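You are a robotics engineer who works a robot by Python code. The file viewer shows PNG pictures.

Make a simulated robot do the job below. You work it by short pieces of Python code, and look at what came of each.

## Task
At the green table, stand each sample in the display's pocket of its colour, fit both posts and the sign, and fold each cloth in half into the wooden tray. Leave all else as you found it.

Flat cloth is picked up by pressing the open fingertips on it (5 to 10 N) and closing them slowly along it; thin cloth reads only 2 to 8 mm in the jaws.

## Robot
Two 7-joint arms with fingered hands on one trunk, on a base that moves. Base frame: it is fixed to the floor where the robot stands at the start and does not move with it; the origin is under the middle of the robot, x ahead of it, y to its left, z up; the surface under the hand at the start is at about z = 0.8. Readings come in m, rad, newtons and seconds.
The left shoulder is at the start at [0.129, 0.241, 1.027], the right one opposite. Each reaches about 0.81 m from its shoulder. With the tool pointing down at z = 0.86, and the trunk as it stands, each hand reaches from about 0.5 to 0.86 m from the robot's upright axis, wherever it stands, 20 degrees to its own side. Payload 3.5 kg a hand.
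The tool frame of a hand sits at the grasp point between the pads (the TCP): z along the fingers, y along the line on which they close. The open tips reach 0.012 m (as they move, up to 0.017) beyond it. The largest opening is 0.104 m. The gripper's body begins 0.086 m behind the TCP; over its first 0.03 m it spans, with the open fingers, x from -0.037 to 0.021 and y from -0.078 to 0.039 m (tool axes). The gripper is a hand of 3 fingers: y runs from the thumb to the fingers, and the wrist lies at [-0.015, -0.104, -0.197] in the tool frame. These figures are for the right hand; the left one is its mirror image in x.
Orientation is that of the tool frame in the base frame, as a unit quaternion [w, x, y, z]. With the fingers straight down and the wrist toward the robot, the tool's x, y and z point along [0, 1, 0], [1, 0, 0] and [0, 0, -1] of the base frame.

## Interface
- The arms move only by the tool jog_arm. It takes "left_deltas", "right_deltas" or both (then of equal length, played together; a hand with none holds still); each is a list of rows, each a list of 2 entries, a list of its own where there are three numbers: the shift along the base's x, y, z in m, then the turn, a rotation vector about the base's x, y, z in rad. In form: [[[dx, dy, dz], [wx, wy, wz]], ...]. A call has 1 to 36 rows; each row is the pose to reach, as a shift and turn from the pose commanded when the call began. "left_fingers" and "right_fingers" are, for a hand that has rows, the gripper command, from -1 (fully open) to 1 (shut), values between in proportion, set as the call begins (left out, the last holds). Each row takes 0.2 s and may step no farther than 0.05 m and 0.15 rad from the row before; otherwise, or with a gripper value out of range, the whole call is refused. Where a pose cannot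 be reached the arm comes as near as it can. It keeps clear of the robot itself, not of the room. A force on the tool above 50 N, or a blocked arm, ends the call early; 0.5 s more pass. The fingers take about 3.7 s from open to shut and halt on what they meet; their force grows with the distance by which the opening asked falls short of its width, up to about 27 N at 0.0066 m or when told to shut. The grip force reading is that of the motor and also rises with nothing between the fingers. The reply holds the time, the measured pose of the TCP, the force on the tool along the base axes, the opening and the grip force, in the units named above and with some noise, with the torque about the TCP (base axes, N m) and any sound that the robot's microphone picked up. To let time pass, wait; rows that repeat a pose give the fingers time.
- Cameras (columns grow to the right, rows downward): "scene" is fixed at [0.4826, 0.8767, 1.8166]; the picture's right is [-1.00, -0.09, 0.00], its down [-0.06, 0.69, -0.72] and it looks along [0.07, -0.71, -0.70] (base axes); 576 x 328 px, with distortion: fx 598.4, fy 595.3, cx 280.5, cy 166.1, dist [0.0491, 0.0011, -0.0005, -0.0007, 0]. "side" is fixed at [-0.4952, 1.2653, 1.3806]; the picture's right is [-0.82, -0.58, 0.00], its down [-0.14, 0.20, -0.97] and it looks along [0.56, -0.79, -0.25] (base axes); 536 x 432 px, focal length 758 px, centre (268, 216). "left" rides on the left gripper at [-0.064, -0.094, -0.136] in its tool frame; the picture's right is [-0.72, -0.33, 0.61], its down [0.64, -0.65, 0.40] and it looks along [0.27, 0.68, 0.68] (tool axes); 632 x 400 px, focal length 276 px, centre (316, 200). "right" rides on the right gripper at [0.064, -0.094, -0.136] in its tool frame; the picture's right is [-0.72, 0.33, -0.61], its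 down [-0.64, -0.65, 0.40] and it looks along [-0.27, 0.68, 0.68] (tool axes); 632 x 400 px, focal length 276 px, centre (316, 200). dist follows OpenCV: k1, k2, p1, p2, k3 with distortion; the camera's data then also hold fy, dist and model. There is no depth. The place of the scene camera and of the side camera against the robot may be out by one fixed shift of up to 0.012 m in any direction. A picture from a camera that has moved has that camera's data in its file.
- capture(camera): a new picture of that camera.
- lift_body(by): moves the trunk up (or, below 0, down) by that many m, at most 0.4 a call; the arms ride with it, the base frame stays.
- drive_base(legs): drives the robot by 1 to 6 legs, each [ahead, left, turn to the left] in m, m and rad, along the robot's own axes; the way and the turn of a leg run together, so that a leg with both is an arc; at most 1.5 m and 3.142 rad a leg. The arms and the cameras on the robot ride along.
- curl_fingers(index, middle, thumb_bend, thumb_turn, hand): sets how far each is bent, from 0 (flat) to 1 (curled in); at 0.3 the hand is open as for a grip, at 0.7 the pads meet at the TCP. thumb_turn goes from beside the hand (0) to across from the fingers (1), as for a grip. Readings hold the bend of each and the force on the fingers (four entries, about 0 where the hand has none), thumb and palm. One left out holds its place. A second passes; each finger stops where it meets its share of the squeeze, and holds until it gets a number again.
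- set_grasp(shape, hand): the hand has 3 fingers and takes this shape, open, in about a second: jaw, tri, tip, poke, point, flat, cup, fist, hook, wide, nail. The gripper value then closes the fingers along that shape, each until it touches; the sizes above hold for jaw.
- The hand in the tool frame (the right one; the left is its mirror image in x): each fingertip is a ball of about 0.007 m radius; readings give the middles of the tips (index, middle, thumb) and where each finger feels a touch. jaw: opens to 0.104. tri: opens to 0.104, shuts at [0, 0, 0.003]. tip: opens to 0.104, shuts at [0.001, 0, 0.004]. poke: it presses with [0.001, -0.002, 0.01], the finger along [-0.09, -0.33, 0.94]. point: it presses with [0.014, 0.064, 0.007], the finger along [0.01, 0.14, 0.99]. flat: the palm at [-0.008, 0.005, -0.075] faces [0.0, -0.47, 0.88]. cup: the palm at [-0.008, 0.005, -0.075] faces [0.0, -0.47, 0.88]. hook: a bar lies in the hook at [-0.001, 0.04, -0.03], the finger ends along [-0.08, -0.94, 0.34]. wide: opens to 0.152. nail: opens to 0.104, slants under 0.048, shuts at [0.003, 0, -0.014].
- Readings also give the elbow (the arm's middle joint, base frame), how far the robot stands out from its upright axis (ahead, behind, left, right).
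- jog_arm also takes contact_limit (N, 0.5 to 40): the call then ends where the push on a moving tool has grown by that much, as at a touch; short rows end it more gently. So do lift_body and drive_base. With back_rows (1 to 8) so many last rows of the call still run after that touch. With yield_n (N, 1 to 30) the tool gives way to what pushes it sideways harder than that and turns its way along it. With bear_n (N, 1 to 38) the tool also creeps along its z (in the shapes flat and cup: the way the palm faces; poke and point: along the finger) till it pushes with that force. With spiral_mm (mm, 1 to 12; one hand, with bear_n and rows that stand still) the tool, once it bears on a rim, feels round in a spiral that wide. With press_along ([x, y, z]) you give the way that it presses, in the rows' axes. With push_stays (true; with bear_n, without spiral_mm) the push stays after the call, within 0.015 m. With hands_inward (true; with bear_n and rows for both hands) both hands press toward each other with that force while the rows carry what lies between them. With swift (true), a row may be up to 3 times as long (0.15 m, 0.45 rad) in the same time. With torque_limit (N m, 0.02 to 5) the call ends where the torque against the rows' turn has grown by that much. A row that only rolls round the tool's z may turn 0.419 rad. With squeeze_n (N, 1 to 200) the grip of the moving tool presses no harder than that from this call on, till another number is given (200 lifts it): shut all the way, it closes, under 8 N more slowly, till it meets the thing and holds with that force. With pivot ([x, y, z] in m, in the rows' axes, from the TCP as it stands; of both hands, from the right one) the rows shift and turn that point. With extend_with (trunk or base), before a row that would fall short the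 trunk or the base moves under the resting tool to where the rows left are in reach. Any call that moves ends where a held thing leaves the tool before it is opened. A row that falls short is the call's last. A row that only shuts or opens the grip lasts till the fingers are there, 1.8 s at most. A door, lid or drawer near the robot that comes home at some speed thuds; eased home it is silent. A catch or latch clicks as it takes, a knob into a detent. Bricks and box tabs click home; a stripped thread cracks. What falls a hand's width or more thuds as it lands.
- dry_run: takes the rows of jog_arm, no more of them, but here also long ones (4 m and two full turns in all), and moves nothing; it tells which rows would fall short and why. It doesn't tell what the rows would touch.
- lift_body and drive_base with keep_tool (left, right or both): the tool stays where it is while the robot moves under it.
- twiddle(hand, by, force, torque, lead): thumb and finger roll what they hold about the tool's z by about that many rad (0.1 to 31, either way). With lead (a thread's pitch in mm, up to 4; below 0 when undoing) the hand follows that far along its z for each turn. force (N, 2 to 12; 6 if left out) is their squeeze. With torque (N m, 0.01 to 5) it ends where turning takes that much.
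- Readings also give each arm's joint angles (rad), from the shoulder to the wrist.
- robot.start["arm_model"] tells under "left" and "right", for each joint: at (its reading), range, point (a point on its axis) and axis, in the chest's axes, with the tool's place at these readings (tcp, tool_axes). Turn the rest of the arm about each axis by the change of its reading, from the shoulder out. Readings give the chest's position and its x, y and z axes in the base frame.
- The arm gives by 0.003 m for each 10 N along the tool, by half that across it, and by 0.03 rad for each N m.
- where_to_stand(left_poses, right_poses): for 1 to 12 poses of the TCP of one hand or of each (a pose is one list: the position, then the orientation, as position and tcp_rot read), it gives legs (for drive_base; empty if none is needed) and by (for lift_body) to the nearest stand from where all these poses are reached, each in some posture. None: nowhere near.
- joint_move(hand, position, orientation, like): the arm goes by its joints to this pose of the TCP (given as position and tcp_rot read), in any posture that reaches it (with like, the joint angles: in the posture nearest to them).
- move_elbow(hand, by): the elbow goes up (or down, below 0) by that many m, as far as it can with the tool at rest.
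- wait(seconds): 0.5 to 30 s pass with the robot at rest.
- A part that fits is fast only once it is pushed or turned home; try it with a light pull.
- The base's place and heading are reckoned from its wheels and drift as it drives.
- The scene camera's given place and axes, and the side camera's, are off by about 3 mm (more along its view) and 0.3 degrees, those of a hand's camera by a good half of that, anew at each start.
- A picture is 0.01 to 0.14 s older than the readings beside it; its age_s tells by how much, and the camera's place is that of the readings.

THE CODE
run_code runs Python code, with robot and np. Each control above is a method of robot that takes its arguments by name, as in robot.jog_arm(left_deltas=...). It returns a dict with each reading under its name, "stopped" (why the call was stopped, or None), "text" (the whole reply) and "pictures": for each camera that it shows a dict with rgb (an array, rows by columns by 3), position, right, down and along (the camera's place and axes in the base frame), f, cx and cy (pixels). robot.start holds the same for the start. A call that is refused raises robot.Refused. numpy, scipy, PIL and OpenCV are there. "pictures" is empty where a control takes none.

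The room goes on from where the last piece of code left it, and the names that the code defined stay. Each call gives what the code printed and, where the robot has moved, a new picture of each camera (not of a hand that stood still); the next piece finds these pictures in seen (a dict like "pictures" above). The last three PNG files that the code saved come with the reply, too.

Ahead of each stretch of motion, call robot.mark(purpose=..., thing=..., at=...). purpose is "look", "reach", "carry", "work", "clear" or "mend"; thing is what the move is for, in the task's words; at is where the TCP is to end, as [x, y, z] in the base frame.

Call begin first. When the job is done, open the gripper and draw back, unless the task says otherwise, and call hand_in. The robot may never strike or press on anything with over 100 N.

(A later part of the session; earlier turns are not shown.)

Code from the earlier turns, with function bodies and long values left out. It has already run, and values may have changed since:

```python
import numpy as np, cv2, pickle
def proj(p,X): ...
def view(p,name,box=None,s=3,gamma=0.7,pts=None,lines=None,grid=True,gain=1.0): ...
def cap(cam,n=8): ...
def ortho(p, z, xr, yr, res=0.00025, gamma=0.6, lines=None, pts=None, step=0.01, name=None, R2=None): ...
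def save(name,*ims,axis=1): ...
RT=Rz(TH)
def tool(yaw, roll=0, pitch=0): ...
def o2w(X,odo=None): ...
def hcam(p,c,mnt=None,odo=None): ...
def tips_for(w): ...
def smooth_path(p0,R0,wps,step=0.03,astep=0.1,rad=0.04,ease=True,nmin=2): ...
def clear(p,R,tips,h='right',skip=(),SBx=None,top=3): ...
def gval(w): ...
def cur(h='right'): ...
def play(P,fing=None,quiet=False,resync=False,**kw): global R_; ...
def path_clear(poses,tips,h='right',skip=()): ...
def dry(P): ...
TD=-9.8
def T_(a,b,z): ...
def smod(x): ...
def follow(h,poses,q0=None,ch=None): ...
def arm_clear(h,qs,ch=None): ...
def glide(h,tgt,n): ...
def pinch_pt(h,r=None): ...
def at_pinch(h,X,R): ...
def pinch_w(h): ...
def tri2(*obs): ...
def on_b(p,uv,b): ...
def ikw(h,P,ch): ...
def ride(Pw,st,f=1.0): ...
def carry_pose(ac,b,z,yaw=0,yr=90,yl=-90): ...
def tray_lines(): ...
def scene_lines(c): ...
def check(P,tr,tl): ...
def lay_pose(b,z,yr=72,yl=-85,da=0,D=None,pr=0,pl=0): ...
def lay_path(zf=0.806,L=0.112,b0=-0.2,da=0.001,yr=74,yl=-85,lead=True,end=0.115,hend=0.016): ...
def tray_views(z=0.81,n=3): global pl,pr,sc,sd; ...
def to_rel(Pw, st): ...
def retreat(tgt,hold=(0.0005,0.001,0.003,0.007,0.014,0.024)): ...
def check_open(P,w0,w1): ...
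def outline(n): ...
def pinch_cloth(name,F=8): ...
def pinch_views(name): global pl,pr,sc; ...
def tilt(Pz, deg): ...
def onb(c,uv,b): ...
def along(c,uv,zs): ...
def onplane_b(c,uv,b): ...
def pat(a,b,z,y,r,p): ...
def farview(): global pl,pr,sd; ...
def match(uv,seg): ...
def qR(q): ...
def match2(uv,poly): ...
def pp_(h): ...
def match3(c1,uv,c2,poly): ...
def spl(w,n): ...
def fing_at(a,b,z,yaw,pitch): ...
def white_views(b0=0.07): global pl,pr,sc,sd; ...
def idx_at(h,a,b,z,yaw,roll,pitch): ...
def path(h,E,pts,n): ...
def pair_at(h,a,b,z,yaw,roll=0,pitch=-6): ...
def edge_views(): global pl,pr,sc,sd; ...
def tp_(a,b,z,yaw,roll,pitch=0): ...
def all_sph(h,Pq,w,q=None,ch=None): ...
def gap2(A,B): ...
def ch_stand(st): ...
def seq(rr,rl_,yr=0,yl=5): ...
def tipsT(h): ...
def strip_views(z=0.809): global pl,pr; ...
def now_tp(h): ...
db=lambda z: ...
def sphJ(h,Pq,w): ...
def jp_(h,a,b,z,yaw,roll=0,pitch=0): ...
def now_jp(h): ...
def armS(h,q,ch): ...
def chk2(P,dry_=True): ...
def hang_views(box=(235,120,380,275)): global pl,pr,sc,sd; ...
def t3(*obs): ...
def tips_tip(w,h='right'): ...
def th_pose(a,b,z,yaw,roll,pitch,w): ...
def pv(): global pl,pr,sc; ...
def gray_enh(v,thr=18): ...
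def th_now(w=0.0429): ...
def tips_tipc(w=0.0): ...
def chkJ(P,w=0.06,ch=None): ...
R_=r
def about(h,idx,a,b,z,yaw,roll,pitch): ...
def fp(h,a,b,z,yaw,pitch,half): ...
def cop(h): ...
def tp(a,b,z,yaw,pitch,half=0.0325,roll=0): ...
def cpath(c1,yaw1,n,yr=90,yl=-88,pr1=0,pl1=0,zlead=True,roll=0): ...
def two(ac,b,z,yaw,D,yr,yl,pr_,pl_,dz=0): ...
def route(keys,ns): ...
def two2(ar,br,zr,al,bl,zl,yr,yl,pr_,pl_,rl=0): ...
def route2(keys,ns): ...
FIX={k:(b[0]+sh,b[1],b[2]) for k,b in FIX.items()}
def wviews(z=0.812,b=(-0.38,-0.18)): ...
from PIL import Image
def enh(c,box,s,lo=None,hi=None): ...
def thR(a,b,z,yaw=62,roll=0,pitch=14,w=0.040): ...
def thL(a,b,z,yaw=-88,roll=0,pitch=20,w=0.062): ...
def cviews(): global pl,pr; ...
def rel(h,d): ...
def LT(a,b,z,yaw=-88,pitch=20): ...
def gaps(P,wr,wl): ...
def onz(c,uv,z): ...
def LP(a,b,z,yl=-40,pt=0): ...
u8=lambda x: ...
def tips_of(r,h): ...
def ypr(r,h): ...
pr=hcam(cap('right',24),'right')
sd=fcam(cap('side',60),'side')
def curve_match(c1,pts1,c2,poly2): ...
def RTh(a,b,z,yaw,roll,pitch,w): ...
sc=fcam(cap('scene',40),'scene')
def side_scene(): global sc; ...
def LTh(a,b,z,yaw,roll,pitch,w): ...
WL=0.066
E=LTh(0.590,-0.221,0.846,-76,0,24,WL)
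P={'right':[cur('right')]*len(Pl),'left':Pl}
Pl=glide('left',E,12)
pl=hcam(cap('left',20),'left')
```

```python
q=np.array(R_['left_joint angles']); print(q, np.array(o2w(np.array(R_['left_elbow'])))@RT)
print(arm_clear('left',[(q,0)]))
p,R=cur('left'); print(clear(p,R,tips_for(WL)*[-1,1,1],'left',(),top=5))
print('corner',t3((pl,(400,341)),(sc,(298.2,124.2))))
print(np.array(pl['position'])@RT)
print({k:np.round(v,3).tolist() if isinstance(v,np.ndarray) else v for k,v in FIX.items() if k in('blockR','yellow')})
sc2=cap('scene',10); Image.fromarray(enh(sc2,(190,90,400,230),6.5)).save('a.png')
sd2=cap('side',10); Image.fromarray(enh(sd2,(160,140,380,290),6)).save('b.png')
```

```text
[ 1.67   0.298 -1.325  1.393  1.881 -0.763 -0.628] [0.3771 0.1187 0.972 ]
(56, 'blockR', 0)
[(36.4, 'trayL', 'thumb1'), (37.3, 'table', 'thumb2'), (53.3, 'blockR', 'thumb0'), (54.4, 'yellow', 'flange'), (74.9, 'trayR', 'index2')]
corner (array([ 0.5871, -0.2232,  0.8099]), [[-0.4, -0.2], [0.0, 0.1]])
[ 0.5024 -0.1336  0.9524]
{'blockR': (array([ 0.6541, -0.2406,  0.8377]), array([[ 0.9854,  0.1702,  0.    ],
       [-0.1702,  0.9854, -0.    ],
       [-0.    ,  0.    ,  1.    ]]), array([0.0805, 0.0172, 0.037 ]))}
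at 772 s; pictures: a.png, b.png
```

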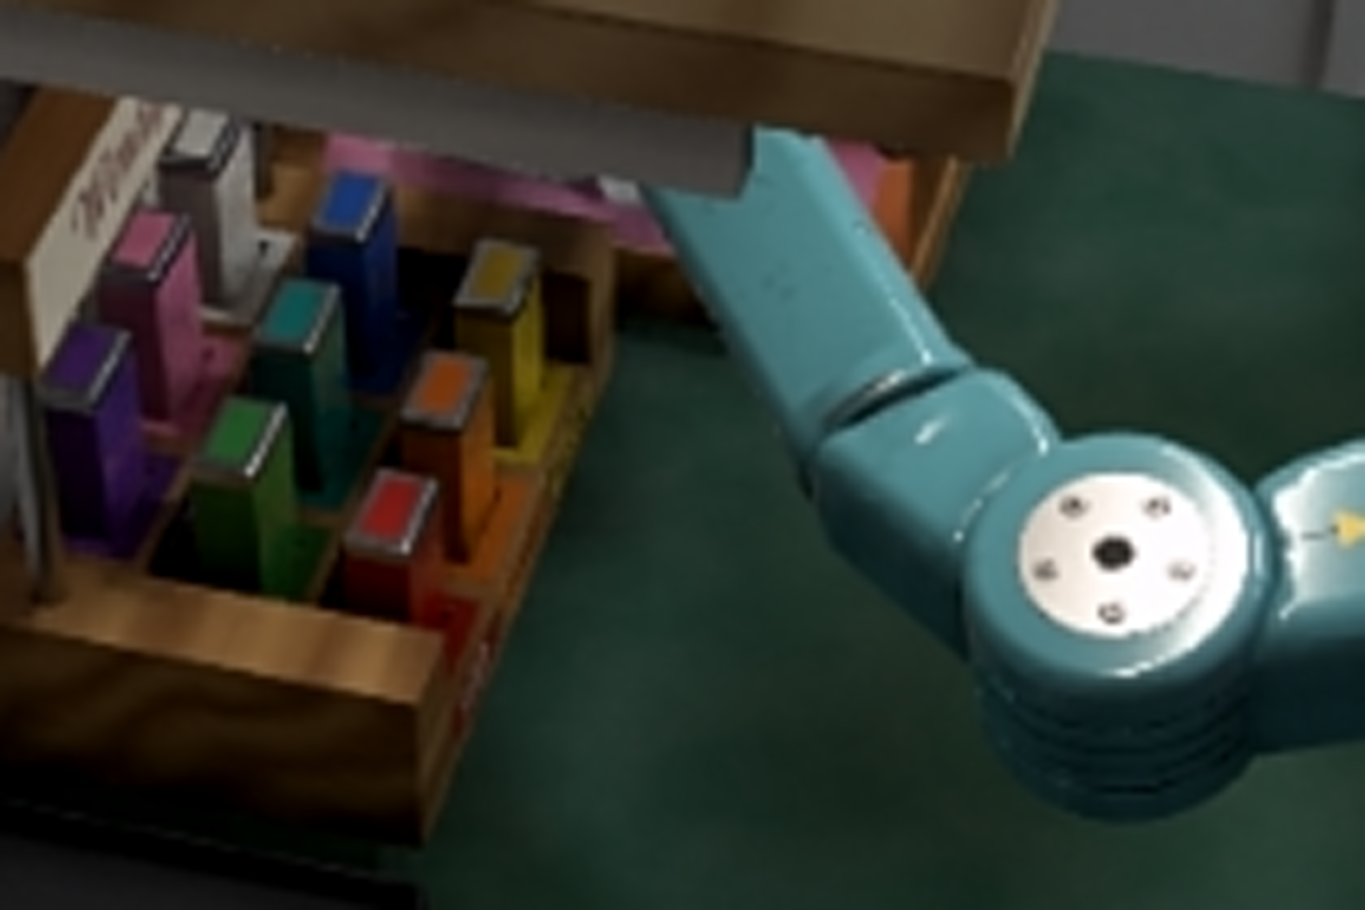

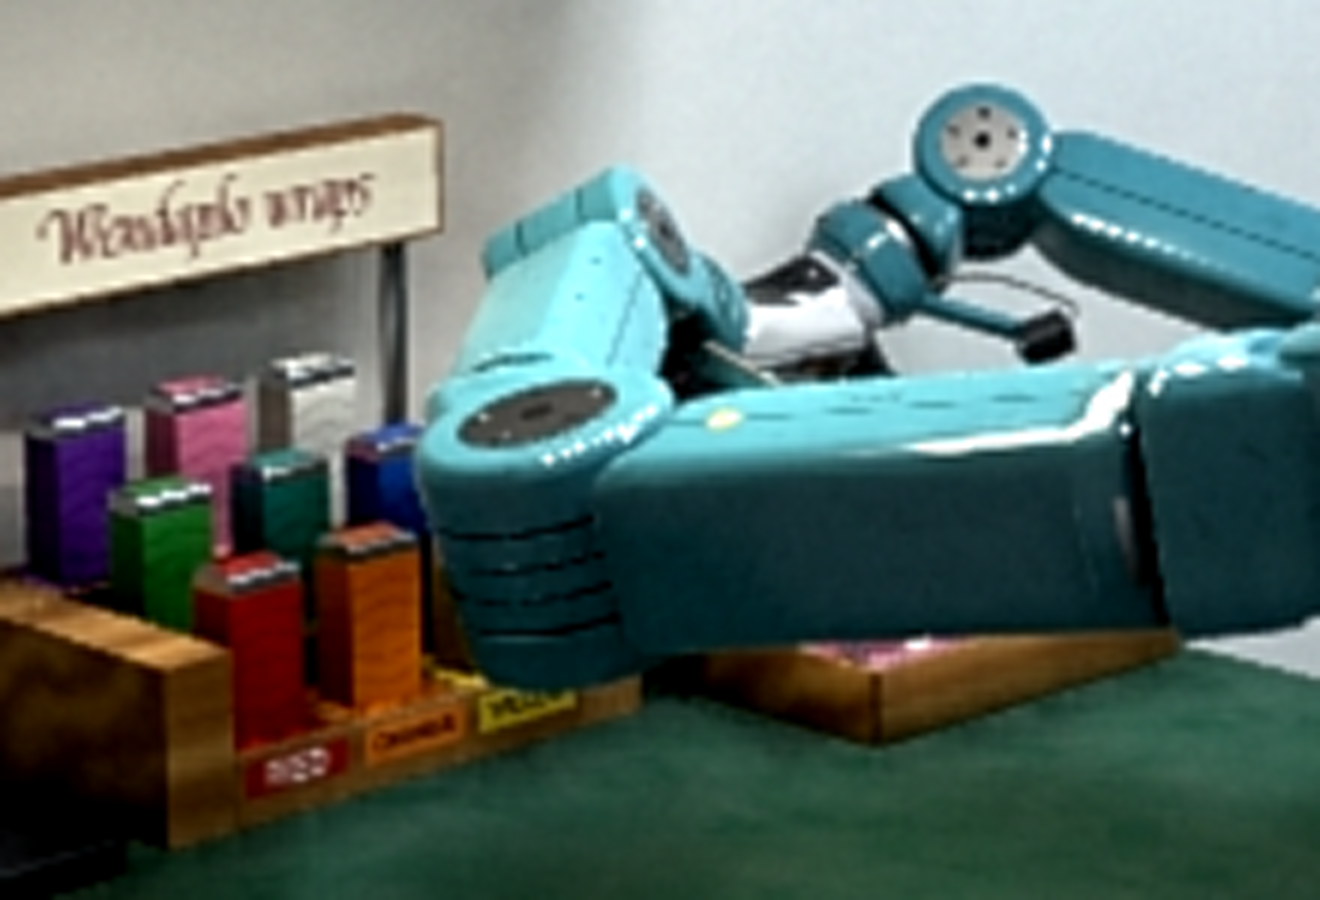

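```python
for uv in[(400,341),(390,342),(380,342),(390,328),(385,315),(368,313),(400,305),(412,305),(419,280),(350,351),(334,342),(350,300),(378,286)]:
    print(uv,onz(pl,uv,0.812)[:2],onz(pl,uv,0.818)[:2],onz(pl,uv,0.824)[:2],onz(pl,uv,0.830)[:2])
print('far corners',onz(pl,(200+222/4.4,140+998/4.4),0.813),onz(pl,(200+258/4.4,140+993/4.4),0.811))
print('shadow of thumb',onz(pl,(200+715/4.4,140+1020/4.4),0.809))
```

```text
(400, 341) [ 0.5856 -0.2217] [ 0.5821 -0.218 ] [ 0.5785 -0.2142] [ 0.575  -0.2104]
(390, 342) [ 0.5924 -0.2229] [ 0.5885 -0.2191] [ 0.5847 -0.2153] [ 0.5808 -0.2115]
(380, 342) [ 0.5994 -0.2248] [ 0.5953 -0.2209] [ 0.5911 -0.217 ] [ 0.587  -0.2131]
(390, 328) [ 0.5915 -0.2314] [ 0.5877 -0.2272] [ 0.5839 -0.2231] [ 0.5801 -0.2189]
(385, 315) [ 0.5943 -0.2412] [ 0.5904 -0.2366] [ 0.5865 -0.232 ] [ 0.5825 -0.2274]
(368, 313) [ 0.6079 -0.2474] [ 0.6034 -0.2425] [ 0.5989 -0.2376] [ 0.5944 -0.2328]
(400, 305) [ 0.5825 -0.2441] [ 0.5791 -0.2394] [ 0.5757 -0.2347] [ 0.5723 -0.23  ]
(412, 305) [ 0.5744 -0.2411] [ 0.5713 -0.2365] [ 0.5682 -0.2319] [ 0.5652 -0.2273]
(419, 280) [ 0.5665 -0.2565] [ 0.5638 -0.2512] [ 0.5611 -0.246 ] [ 0.5583 -0.2407]
(350, 351) [ 0.6232 -0.2253] [ 0.618  -0.2214] [ 0.6129 -0.2174] [ 0.6077 -0.2135]
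(334, 342) [ 0.6382 -0.2353] [ 0.6324 -0.2309] [ 0.6266 -0.2266] [ 0.6208 -0.2222]
(350, 300) [ 0.6246 -0.2642] [ 0.6194 -0.2587] [ 0.6142 -0.2531] [ 0.6089 -0.2475]
(378, 286) [ 0.5982 -0.2657] [ 0.5941 -0.2601] [ 0.5901 -0.2544] [ 0.586  -0.2488]
far corners [ 0.7377 -0.2392  0.813 ] [ 0.7282 -0.2389  0.811 ]
shadow of thumb [ 0.6154 -0.2123  0.809 ]
at 772 s; pictures: none, as the robot has not moved
```

```python
keys=[(0.588,-0.223,0.839),(0.587,-0.2265,0.8305),(0.588,-0.2295,0.8245),(0.5893,-0.2320,0.8200),(0.590,-0.2335,0.8175),(0.590,-0.2335,0.8170),(0.590,-0.2335,0.8170)]
Pl=[LTh(a,b,z,-76,0,24,WL) for a,b,z in keys]
print(arm_clear('left',follow('left',Pl)),path_clear(Pl,tips_for(WL)*[-1,1,1],'left',skip=('table',)))
robot.mark(purpose='mend',thing='white cloth',at=Pl[-1][0].round(3).tolist())
play({'left':Pl})
print(tipsT('left').round(4),R_.get('left_mean force'))
def lviews():
    global pl,pr
    pl=hcam(cap('left',10),'left'); pr=hcam(cap('right',6),'right')
    Image.fromarray(enh(pl,(180,120,540,400),4)).save('b.png')
    save('a.png',*[ortho(c,0.812,(0.49,0.78),(-0.37,-0.18),res=0.0003,R2=RT,step=0.02) for c in(pr,pl)])
lviews()
```

```text
(27, 'blockR', 4) ((31.2, 'blockR', 'flange'), 5)
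left err mm [-0.3  0.1  0.5] deg [-0.04 -0.04  0.15]
t 773.6 stopped None
left p [0.5423, -0.3718, 0.8376] F [0.5, -1.7, 1.4] M [0.38, 0.08, -0.08] w 0.0654 gf 0.1 bend [0.44, 0.45, 0.46, 0.99] ff [0.1, 0.0, 0.0, 0.0, 0.0, 0.0]
left joints allow a turn about the tool's z of: [0.873, -0.175]
[[ 0.6015 -0.3062  0.8498]
 [ 0.6181 -0.3016  0.8505]
 [ 0.5888 -0.233   0.8175]] None
at 774 s; pictures: scene, left, side, b.png, a.png
```

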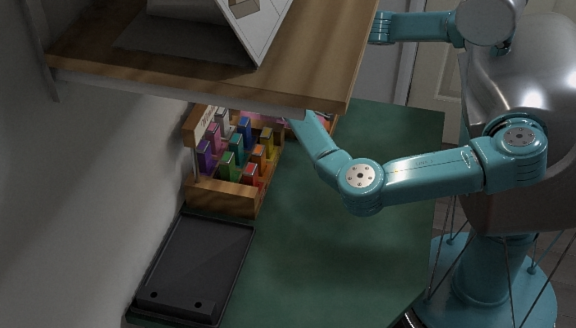

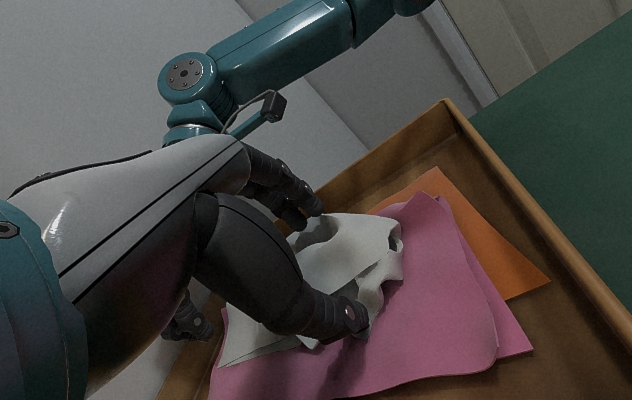

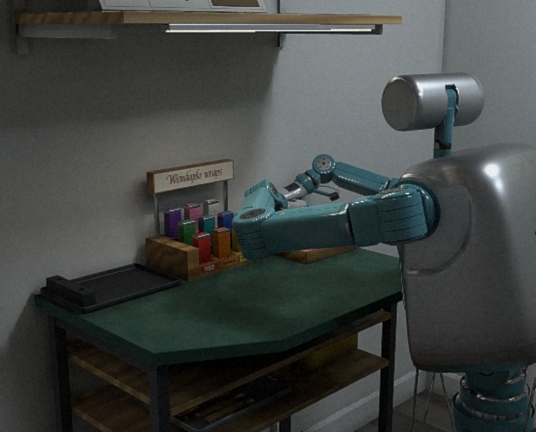

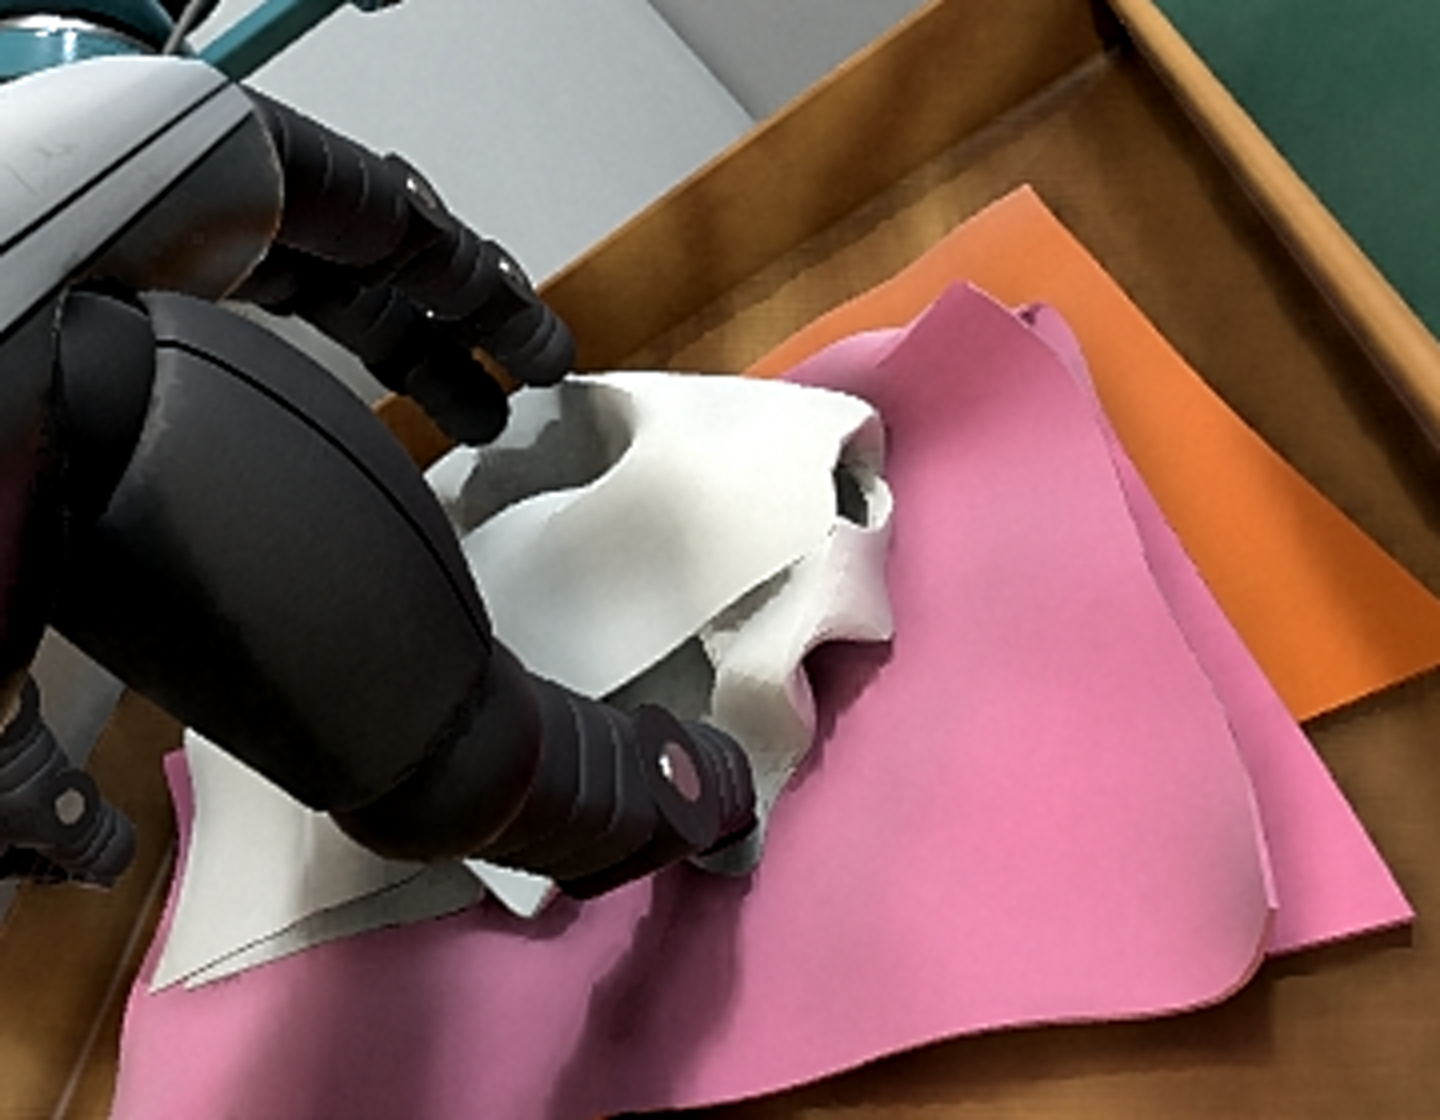

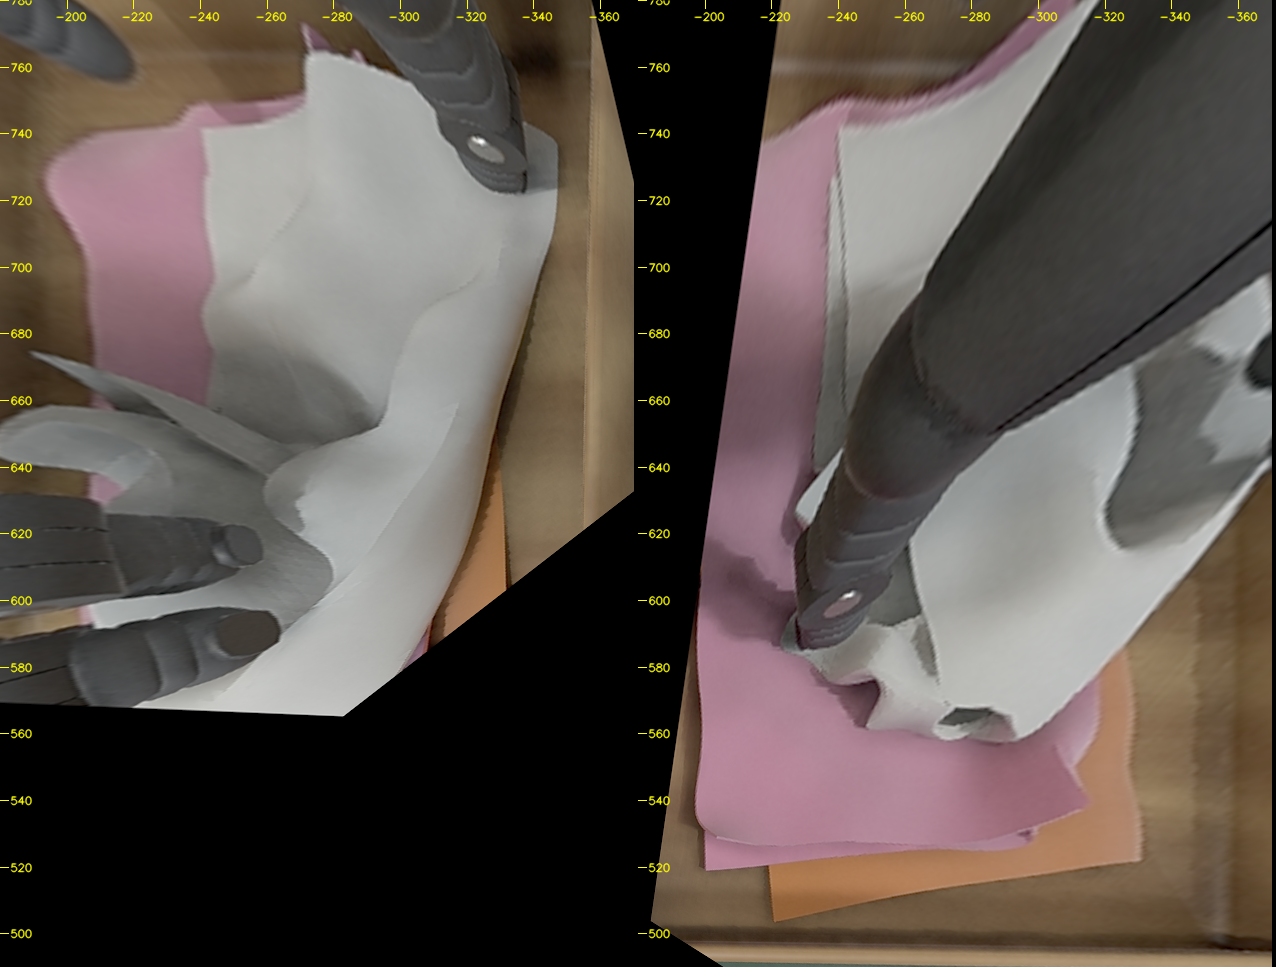

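```python
us=[0.07,0.25,0.5,0.75,0.93,1]
Pl=[LTh(0.590-0.030*u,-0.2335+0.006*u,0.8166,-76,0,24,WL) for u in us]
robot.mark(purpose='mend',thing='white cloth',at=Pl[-1][0].round(3).tolist())
play({'left':Pl})
print(tipsT('left').round(4))
lviews()
```

```text
left err mm [ 0.1 -0.2  0.7] deg [-0.04 -0.04  0.15]
t 775.2 stopped None
left p [0.5142, -0.361, 0.8374] F [0.2, -1.9, 1.5] M [0.39, 0.05, -0.05] w 0.0654 gf 0.0 bend [0.44, 0.45, 0.46, 0.99] ff [0.0, 0.1, 0.0, 0.0, 0.0, 0.0]
left joints allow a turn about the tool's z of: [1.396, -0.175]
[[ 0.572  -0.3004  0.8496]
 [ 0.5886 -0.2958  0.8503]
 [ 0.5592 -0.2272  0.8173]]
at 775 s; pictures: scene, left, side, b.png, a.png
```

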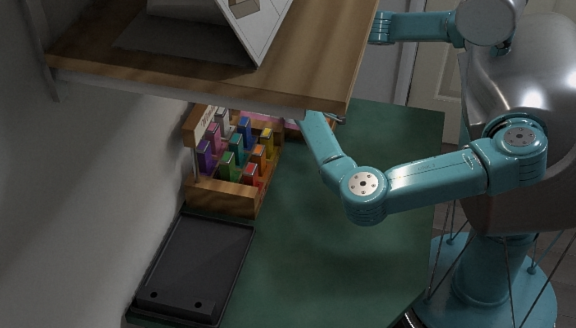

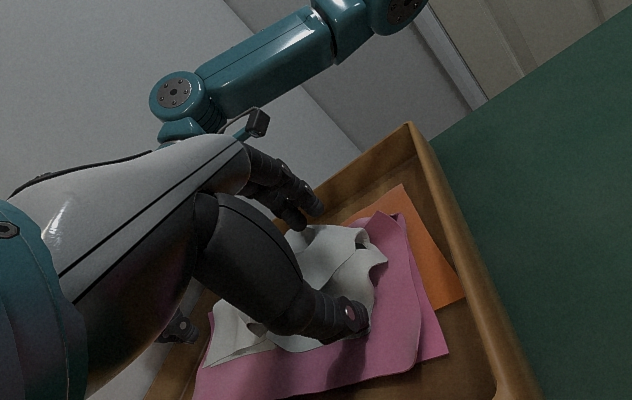

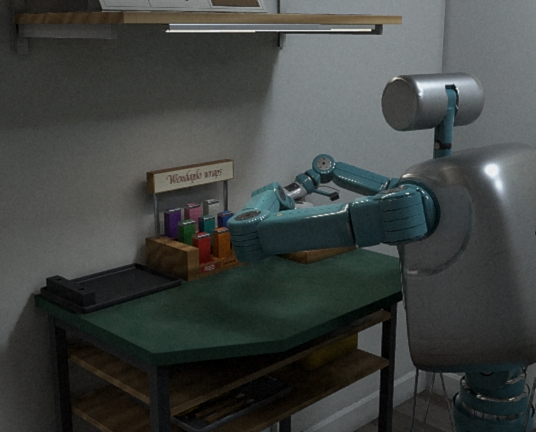

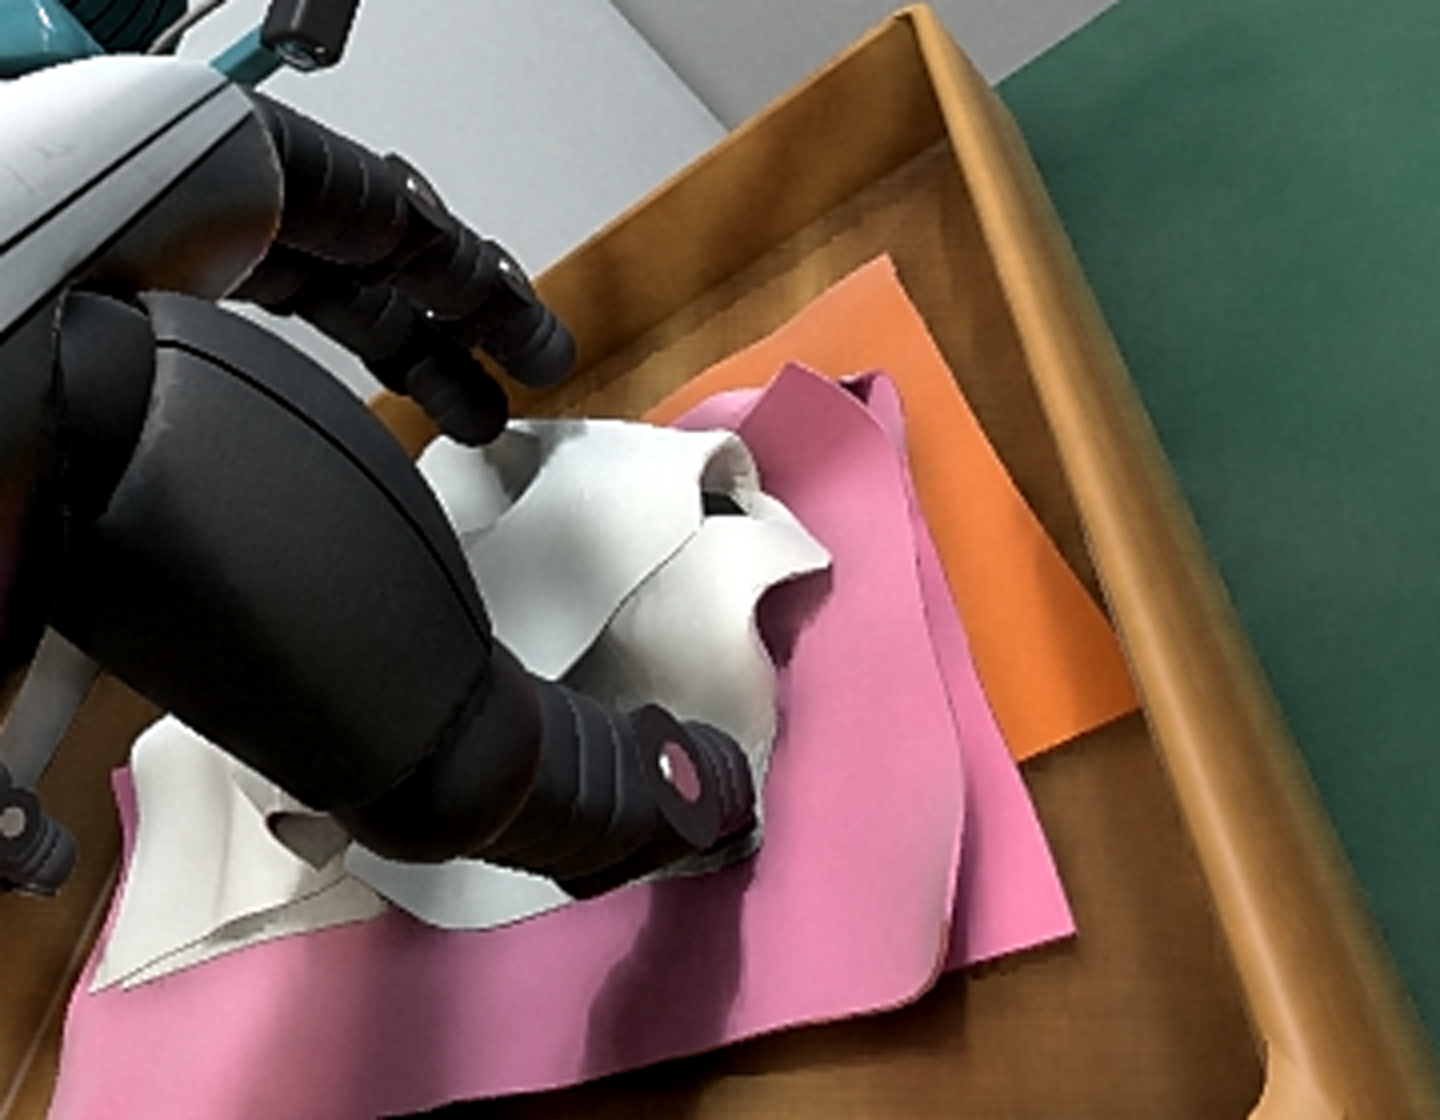

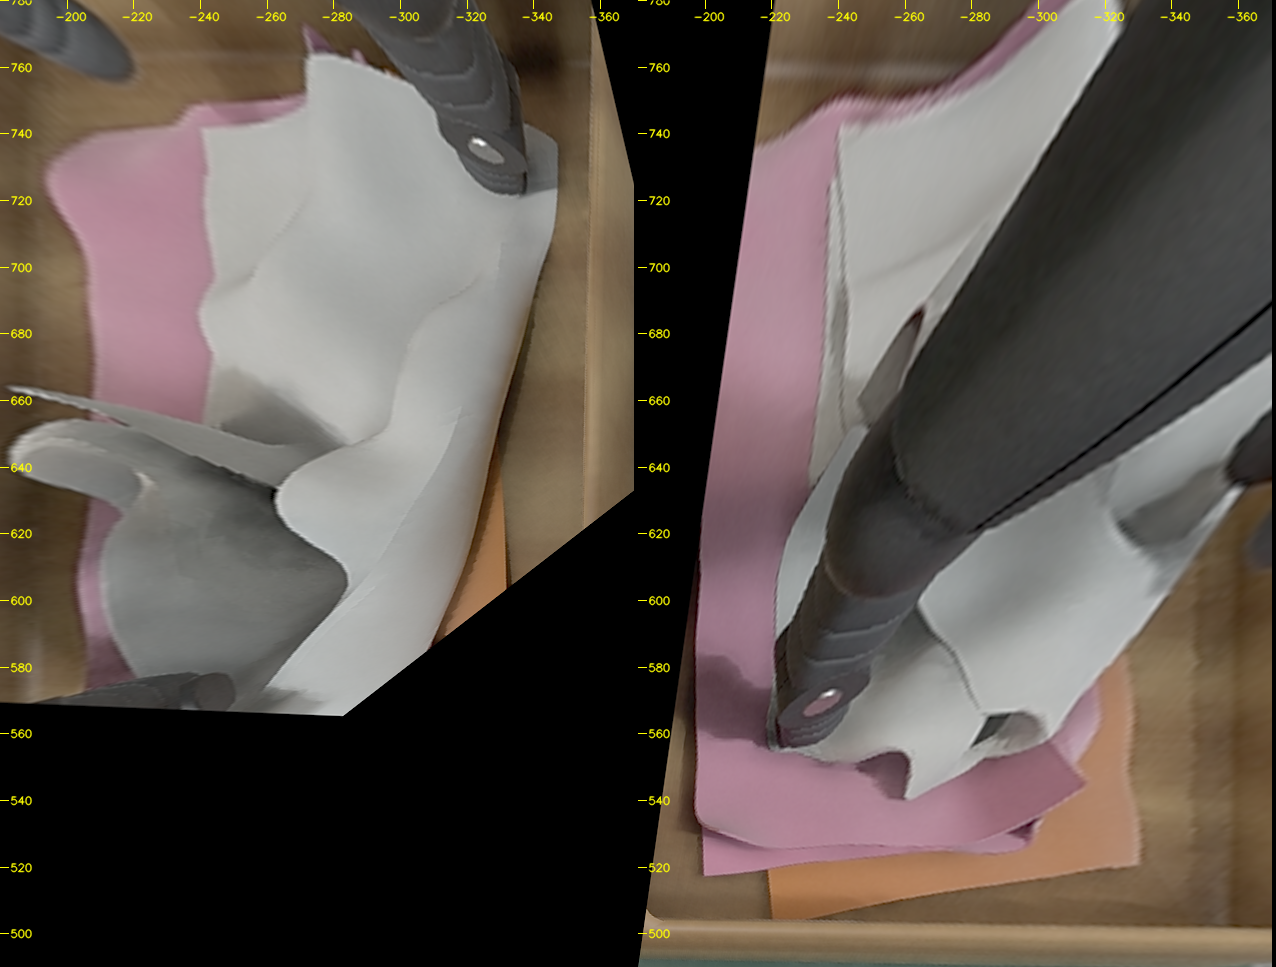

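```python
us=[0.07,0.22,0.42,0.62,0.8,0.94,1]
Pl=[LTh(0.560-0.034*u,-0.2275-0.001*u,0.8165,-76,0,24,WL) for u in us]
print(path_clear(Pl,tips_for(WL)*[-1,1,1],'left',skip=('table',)),arm_clear('left',follow('left',Pl)))
robot.mark(purpose='mend',thing='white cloth',at=Pl[-1][0].round(3).tolist())
play({'left':Pl})
print(tipsT('left').round(4))
lviews()
```

```text
((15.4, 'trayF', 'thumb1'), 6) (41, 'blockR', 0)
left err mm [0.2 0.1 0.5] deg [-0.04 -0.04  0.15]
t 777.3 stopped None
left p [0.4806, -0.3558, 0.8371] F [0.3, -1.9, 2.0] M [0.45, 0.06, -0.07] w 0.0654 gf 0.1 bend [0.44, 0.45, 0.46, 0.99] ff [0.1, 0.0, 0.0, 0.0, 0.1, 0.0]
left joints allow a turn about the tool's z of: [2.618, 0.0]
[[ 0.538  -0.301   0.8493]
 [ 0.5546 -0.2964  0.85  ]
 [ 0.5252 -0.2279  0.817 ]]
at 777 s; pictures: scene, left, side, b.png, a.png
```

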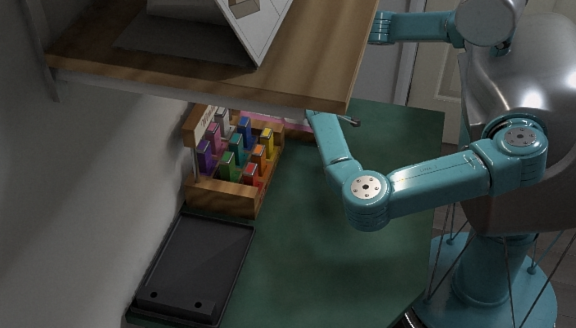

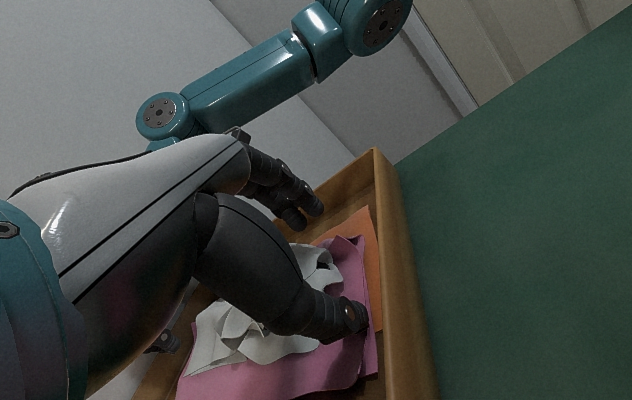

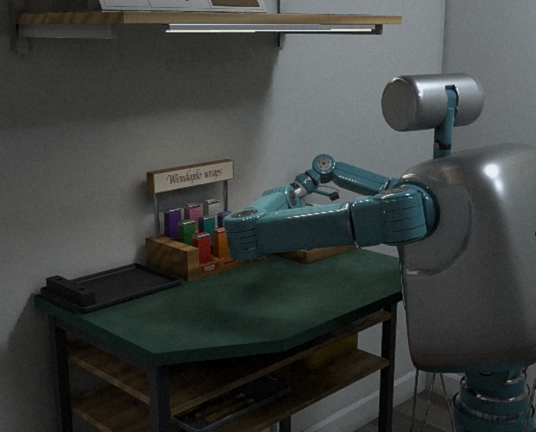

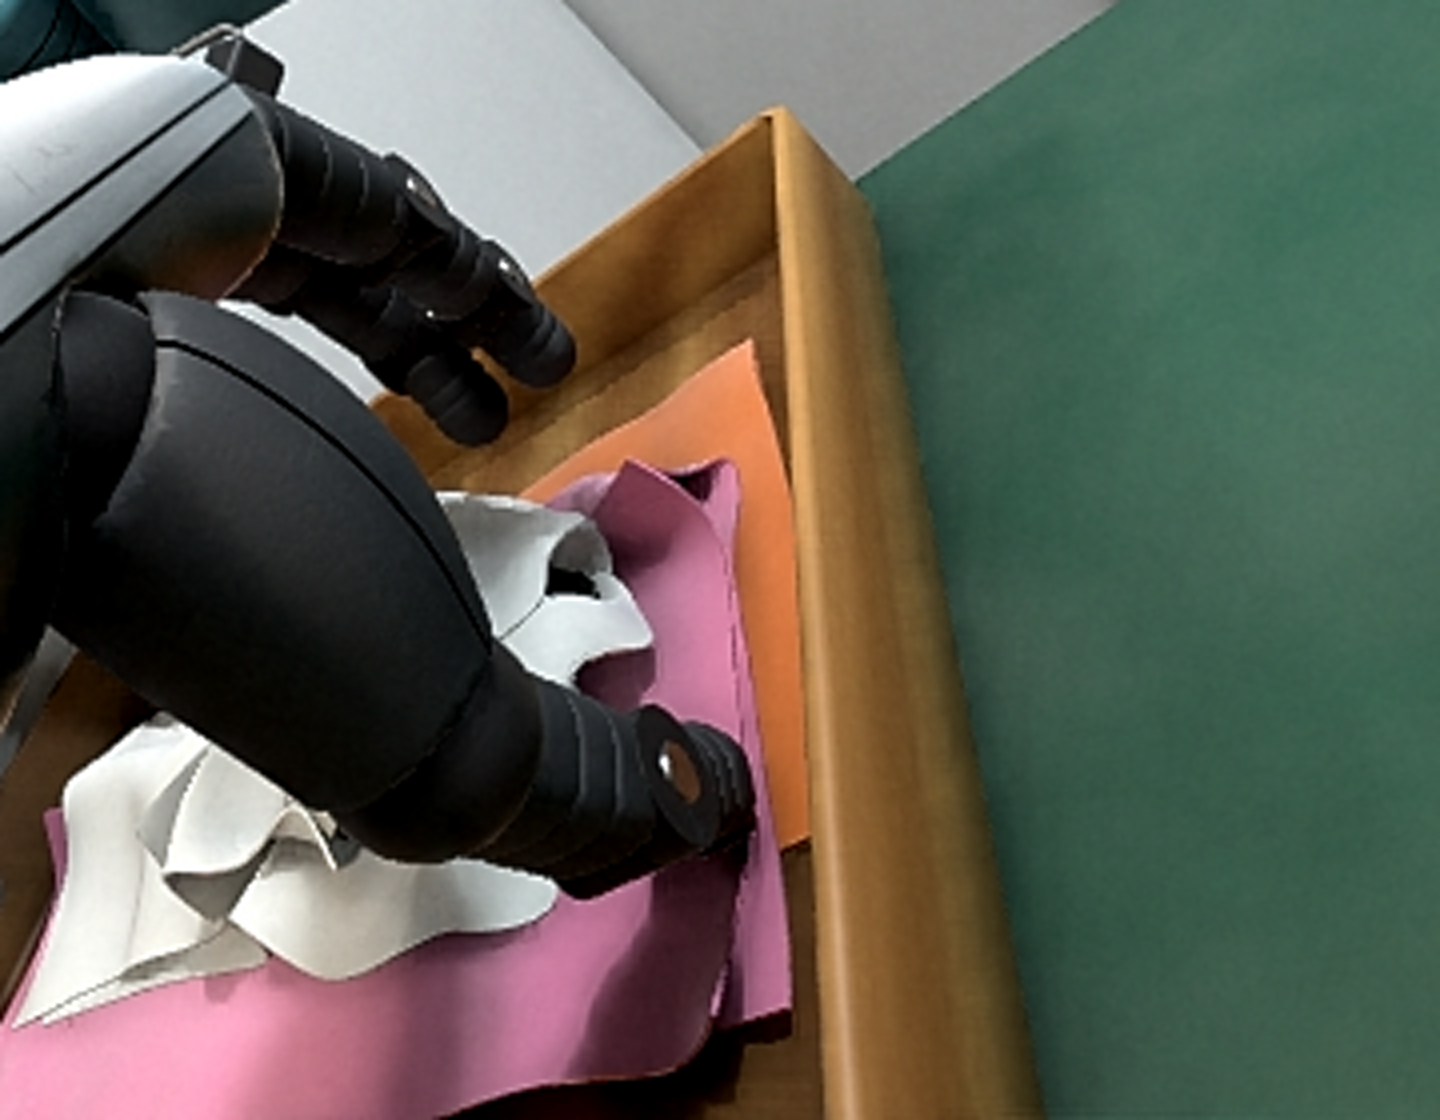

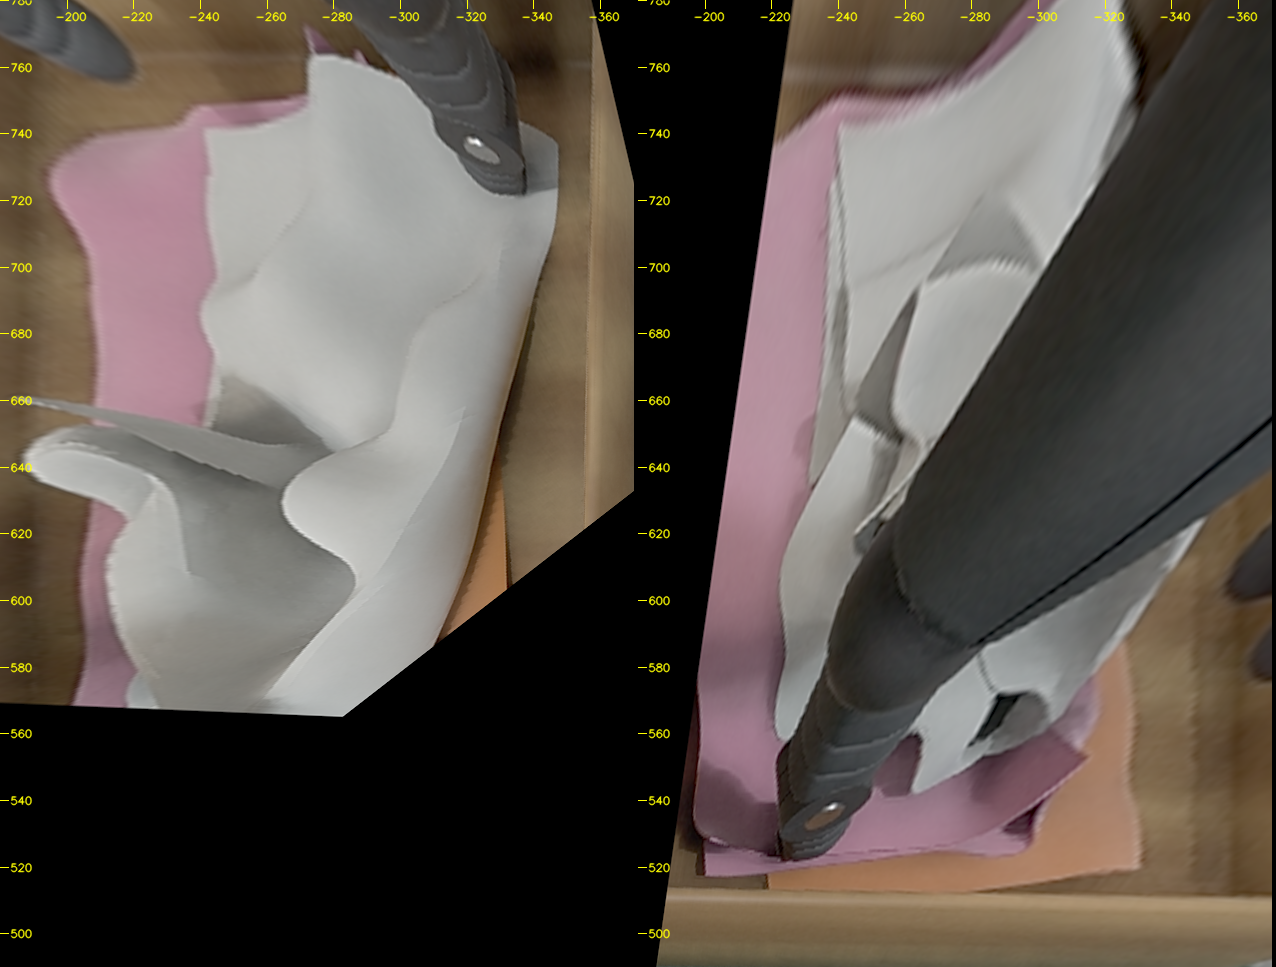

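```python
p0,R0=cur('left')
H=jp_('left',0.562,-0.246,0.848,-82,0,6)
Pl=[(p0+[0,0,z],R0) for z in(0.002,0.007)]
Pl+=smooth_path(Pl[-1][0],R0,[(p0+T_(0.008,0.003,0.020),R0,0.015),H],step=0.012,astep=0.06,ease=False)
Pl+=[H]
P={'right':[cur('right')]*len(Pl),'left':Pl}; print(len(Pl))
print([round(float(((p+R@(np.array(tips_for(0.05))[0]*[-1,1,1]))@RT)[2]),3) for p,R in Pl])
if chkJ(P,0.05):
    robot.mark(purpose='mend',thing='white cloth',at=H[0].round(3).tolist())
    play({'left':Pl},{'left':gval(0.026)})
    print(tipsT('left').round(4))
    lviews(); save('c.png',view(pl,None,(270,200,440,380),s=7,gamma=0.6))
```

```text
10
[0.848, 0.853, 0.861, 0.862, 0.86, 0.858, 0.856, 0.853, 0.85, 0.85]
gap 101 ik 0.0 0.0 [ 1.39  0.54 -0.76  1.15  1.65 -1.1  -1.07] [ 1.84  0.24 -1.47  1.41  1.85 -0.97 -0.51] (28, 'wall', 0) (65, 'blockR', 0)
((13.7, 'trayB', 'middle2'), 0) ((16.7, 'trayF', 'thumb1'), 0)
every row is in reach
left err mm [-0.5 -0.6  1. ] deg [ 0.03 -0.22 -0.02]
t 779.5 stopped None
left p [0.5086, -0.3447, 0.852] F [-0.5, -0.6, 0.9] M [0.15, -0.05, 0.02] w 0.0267 gf 0.0 bend [0.6, 0.6, 0.6, 1.0] ff [0.0, 0.0, 0.0, 0.1, 0.0, 0.1]
left joints allow a turn about the tool's z of: [1.047, -2.793]
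[[ 0.5571 -0.2677  0.8501]
 [ 0.5736 -0.2653  0.8496]
 [ 0.5581 -0.2265  0.8461]]
at 780 s; pictures: scene, left, side, b.png, a.png, c.png
```

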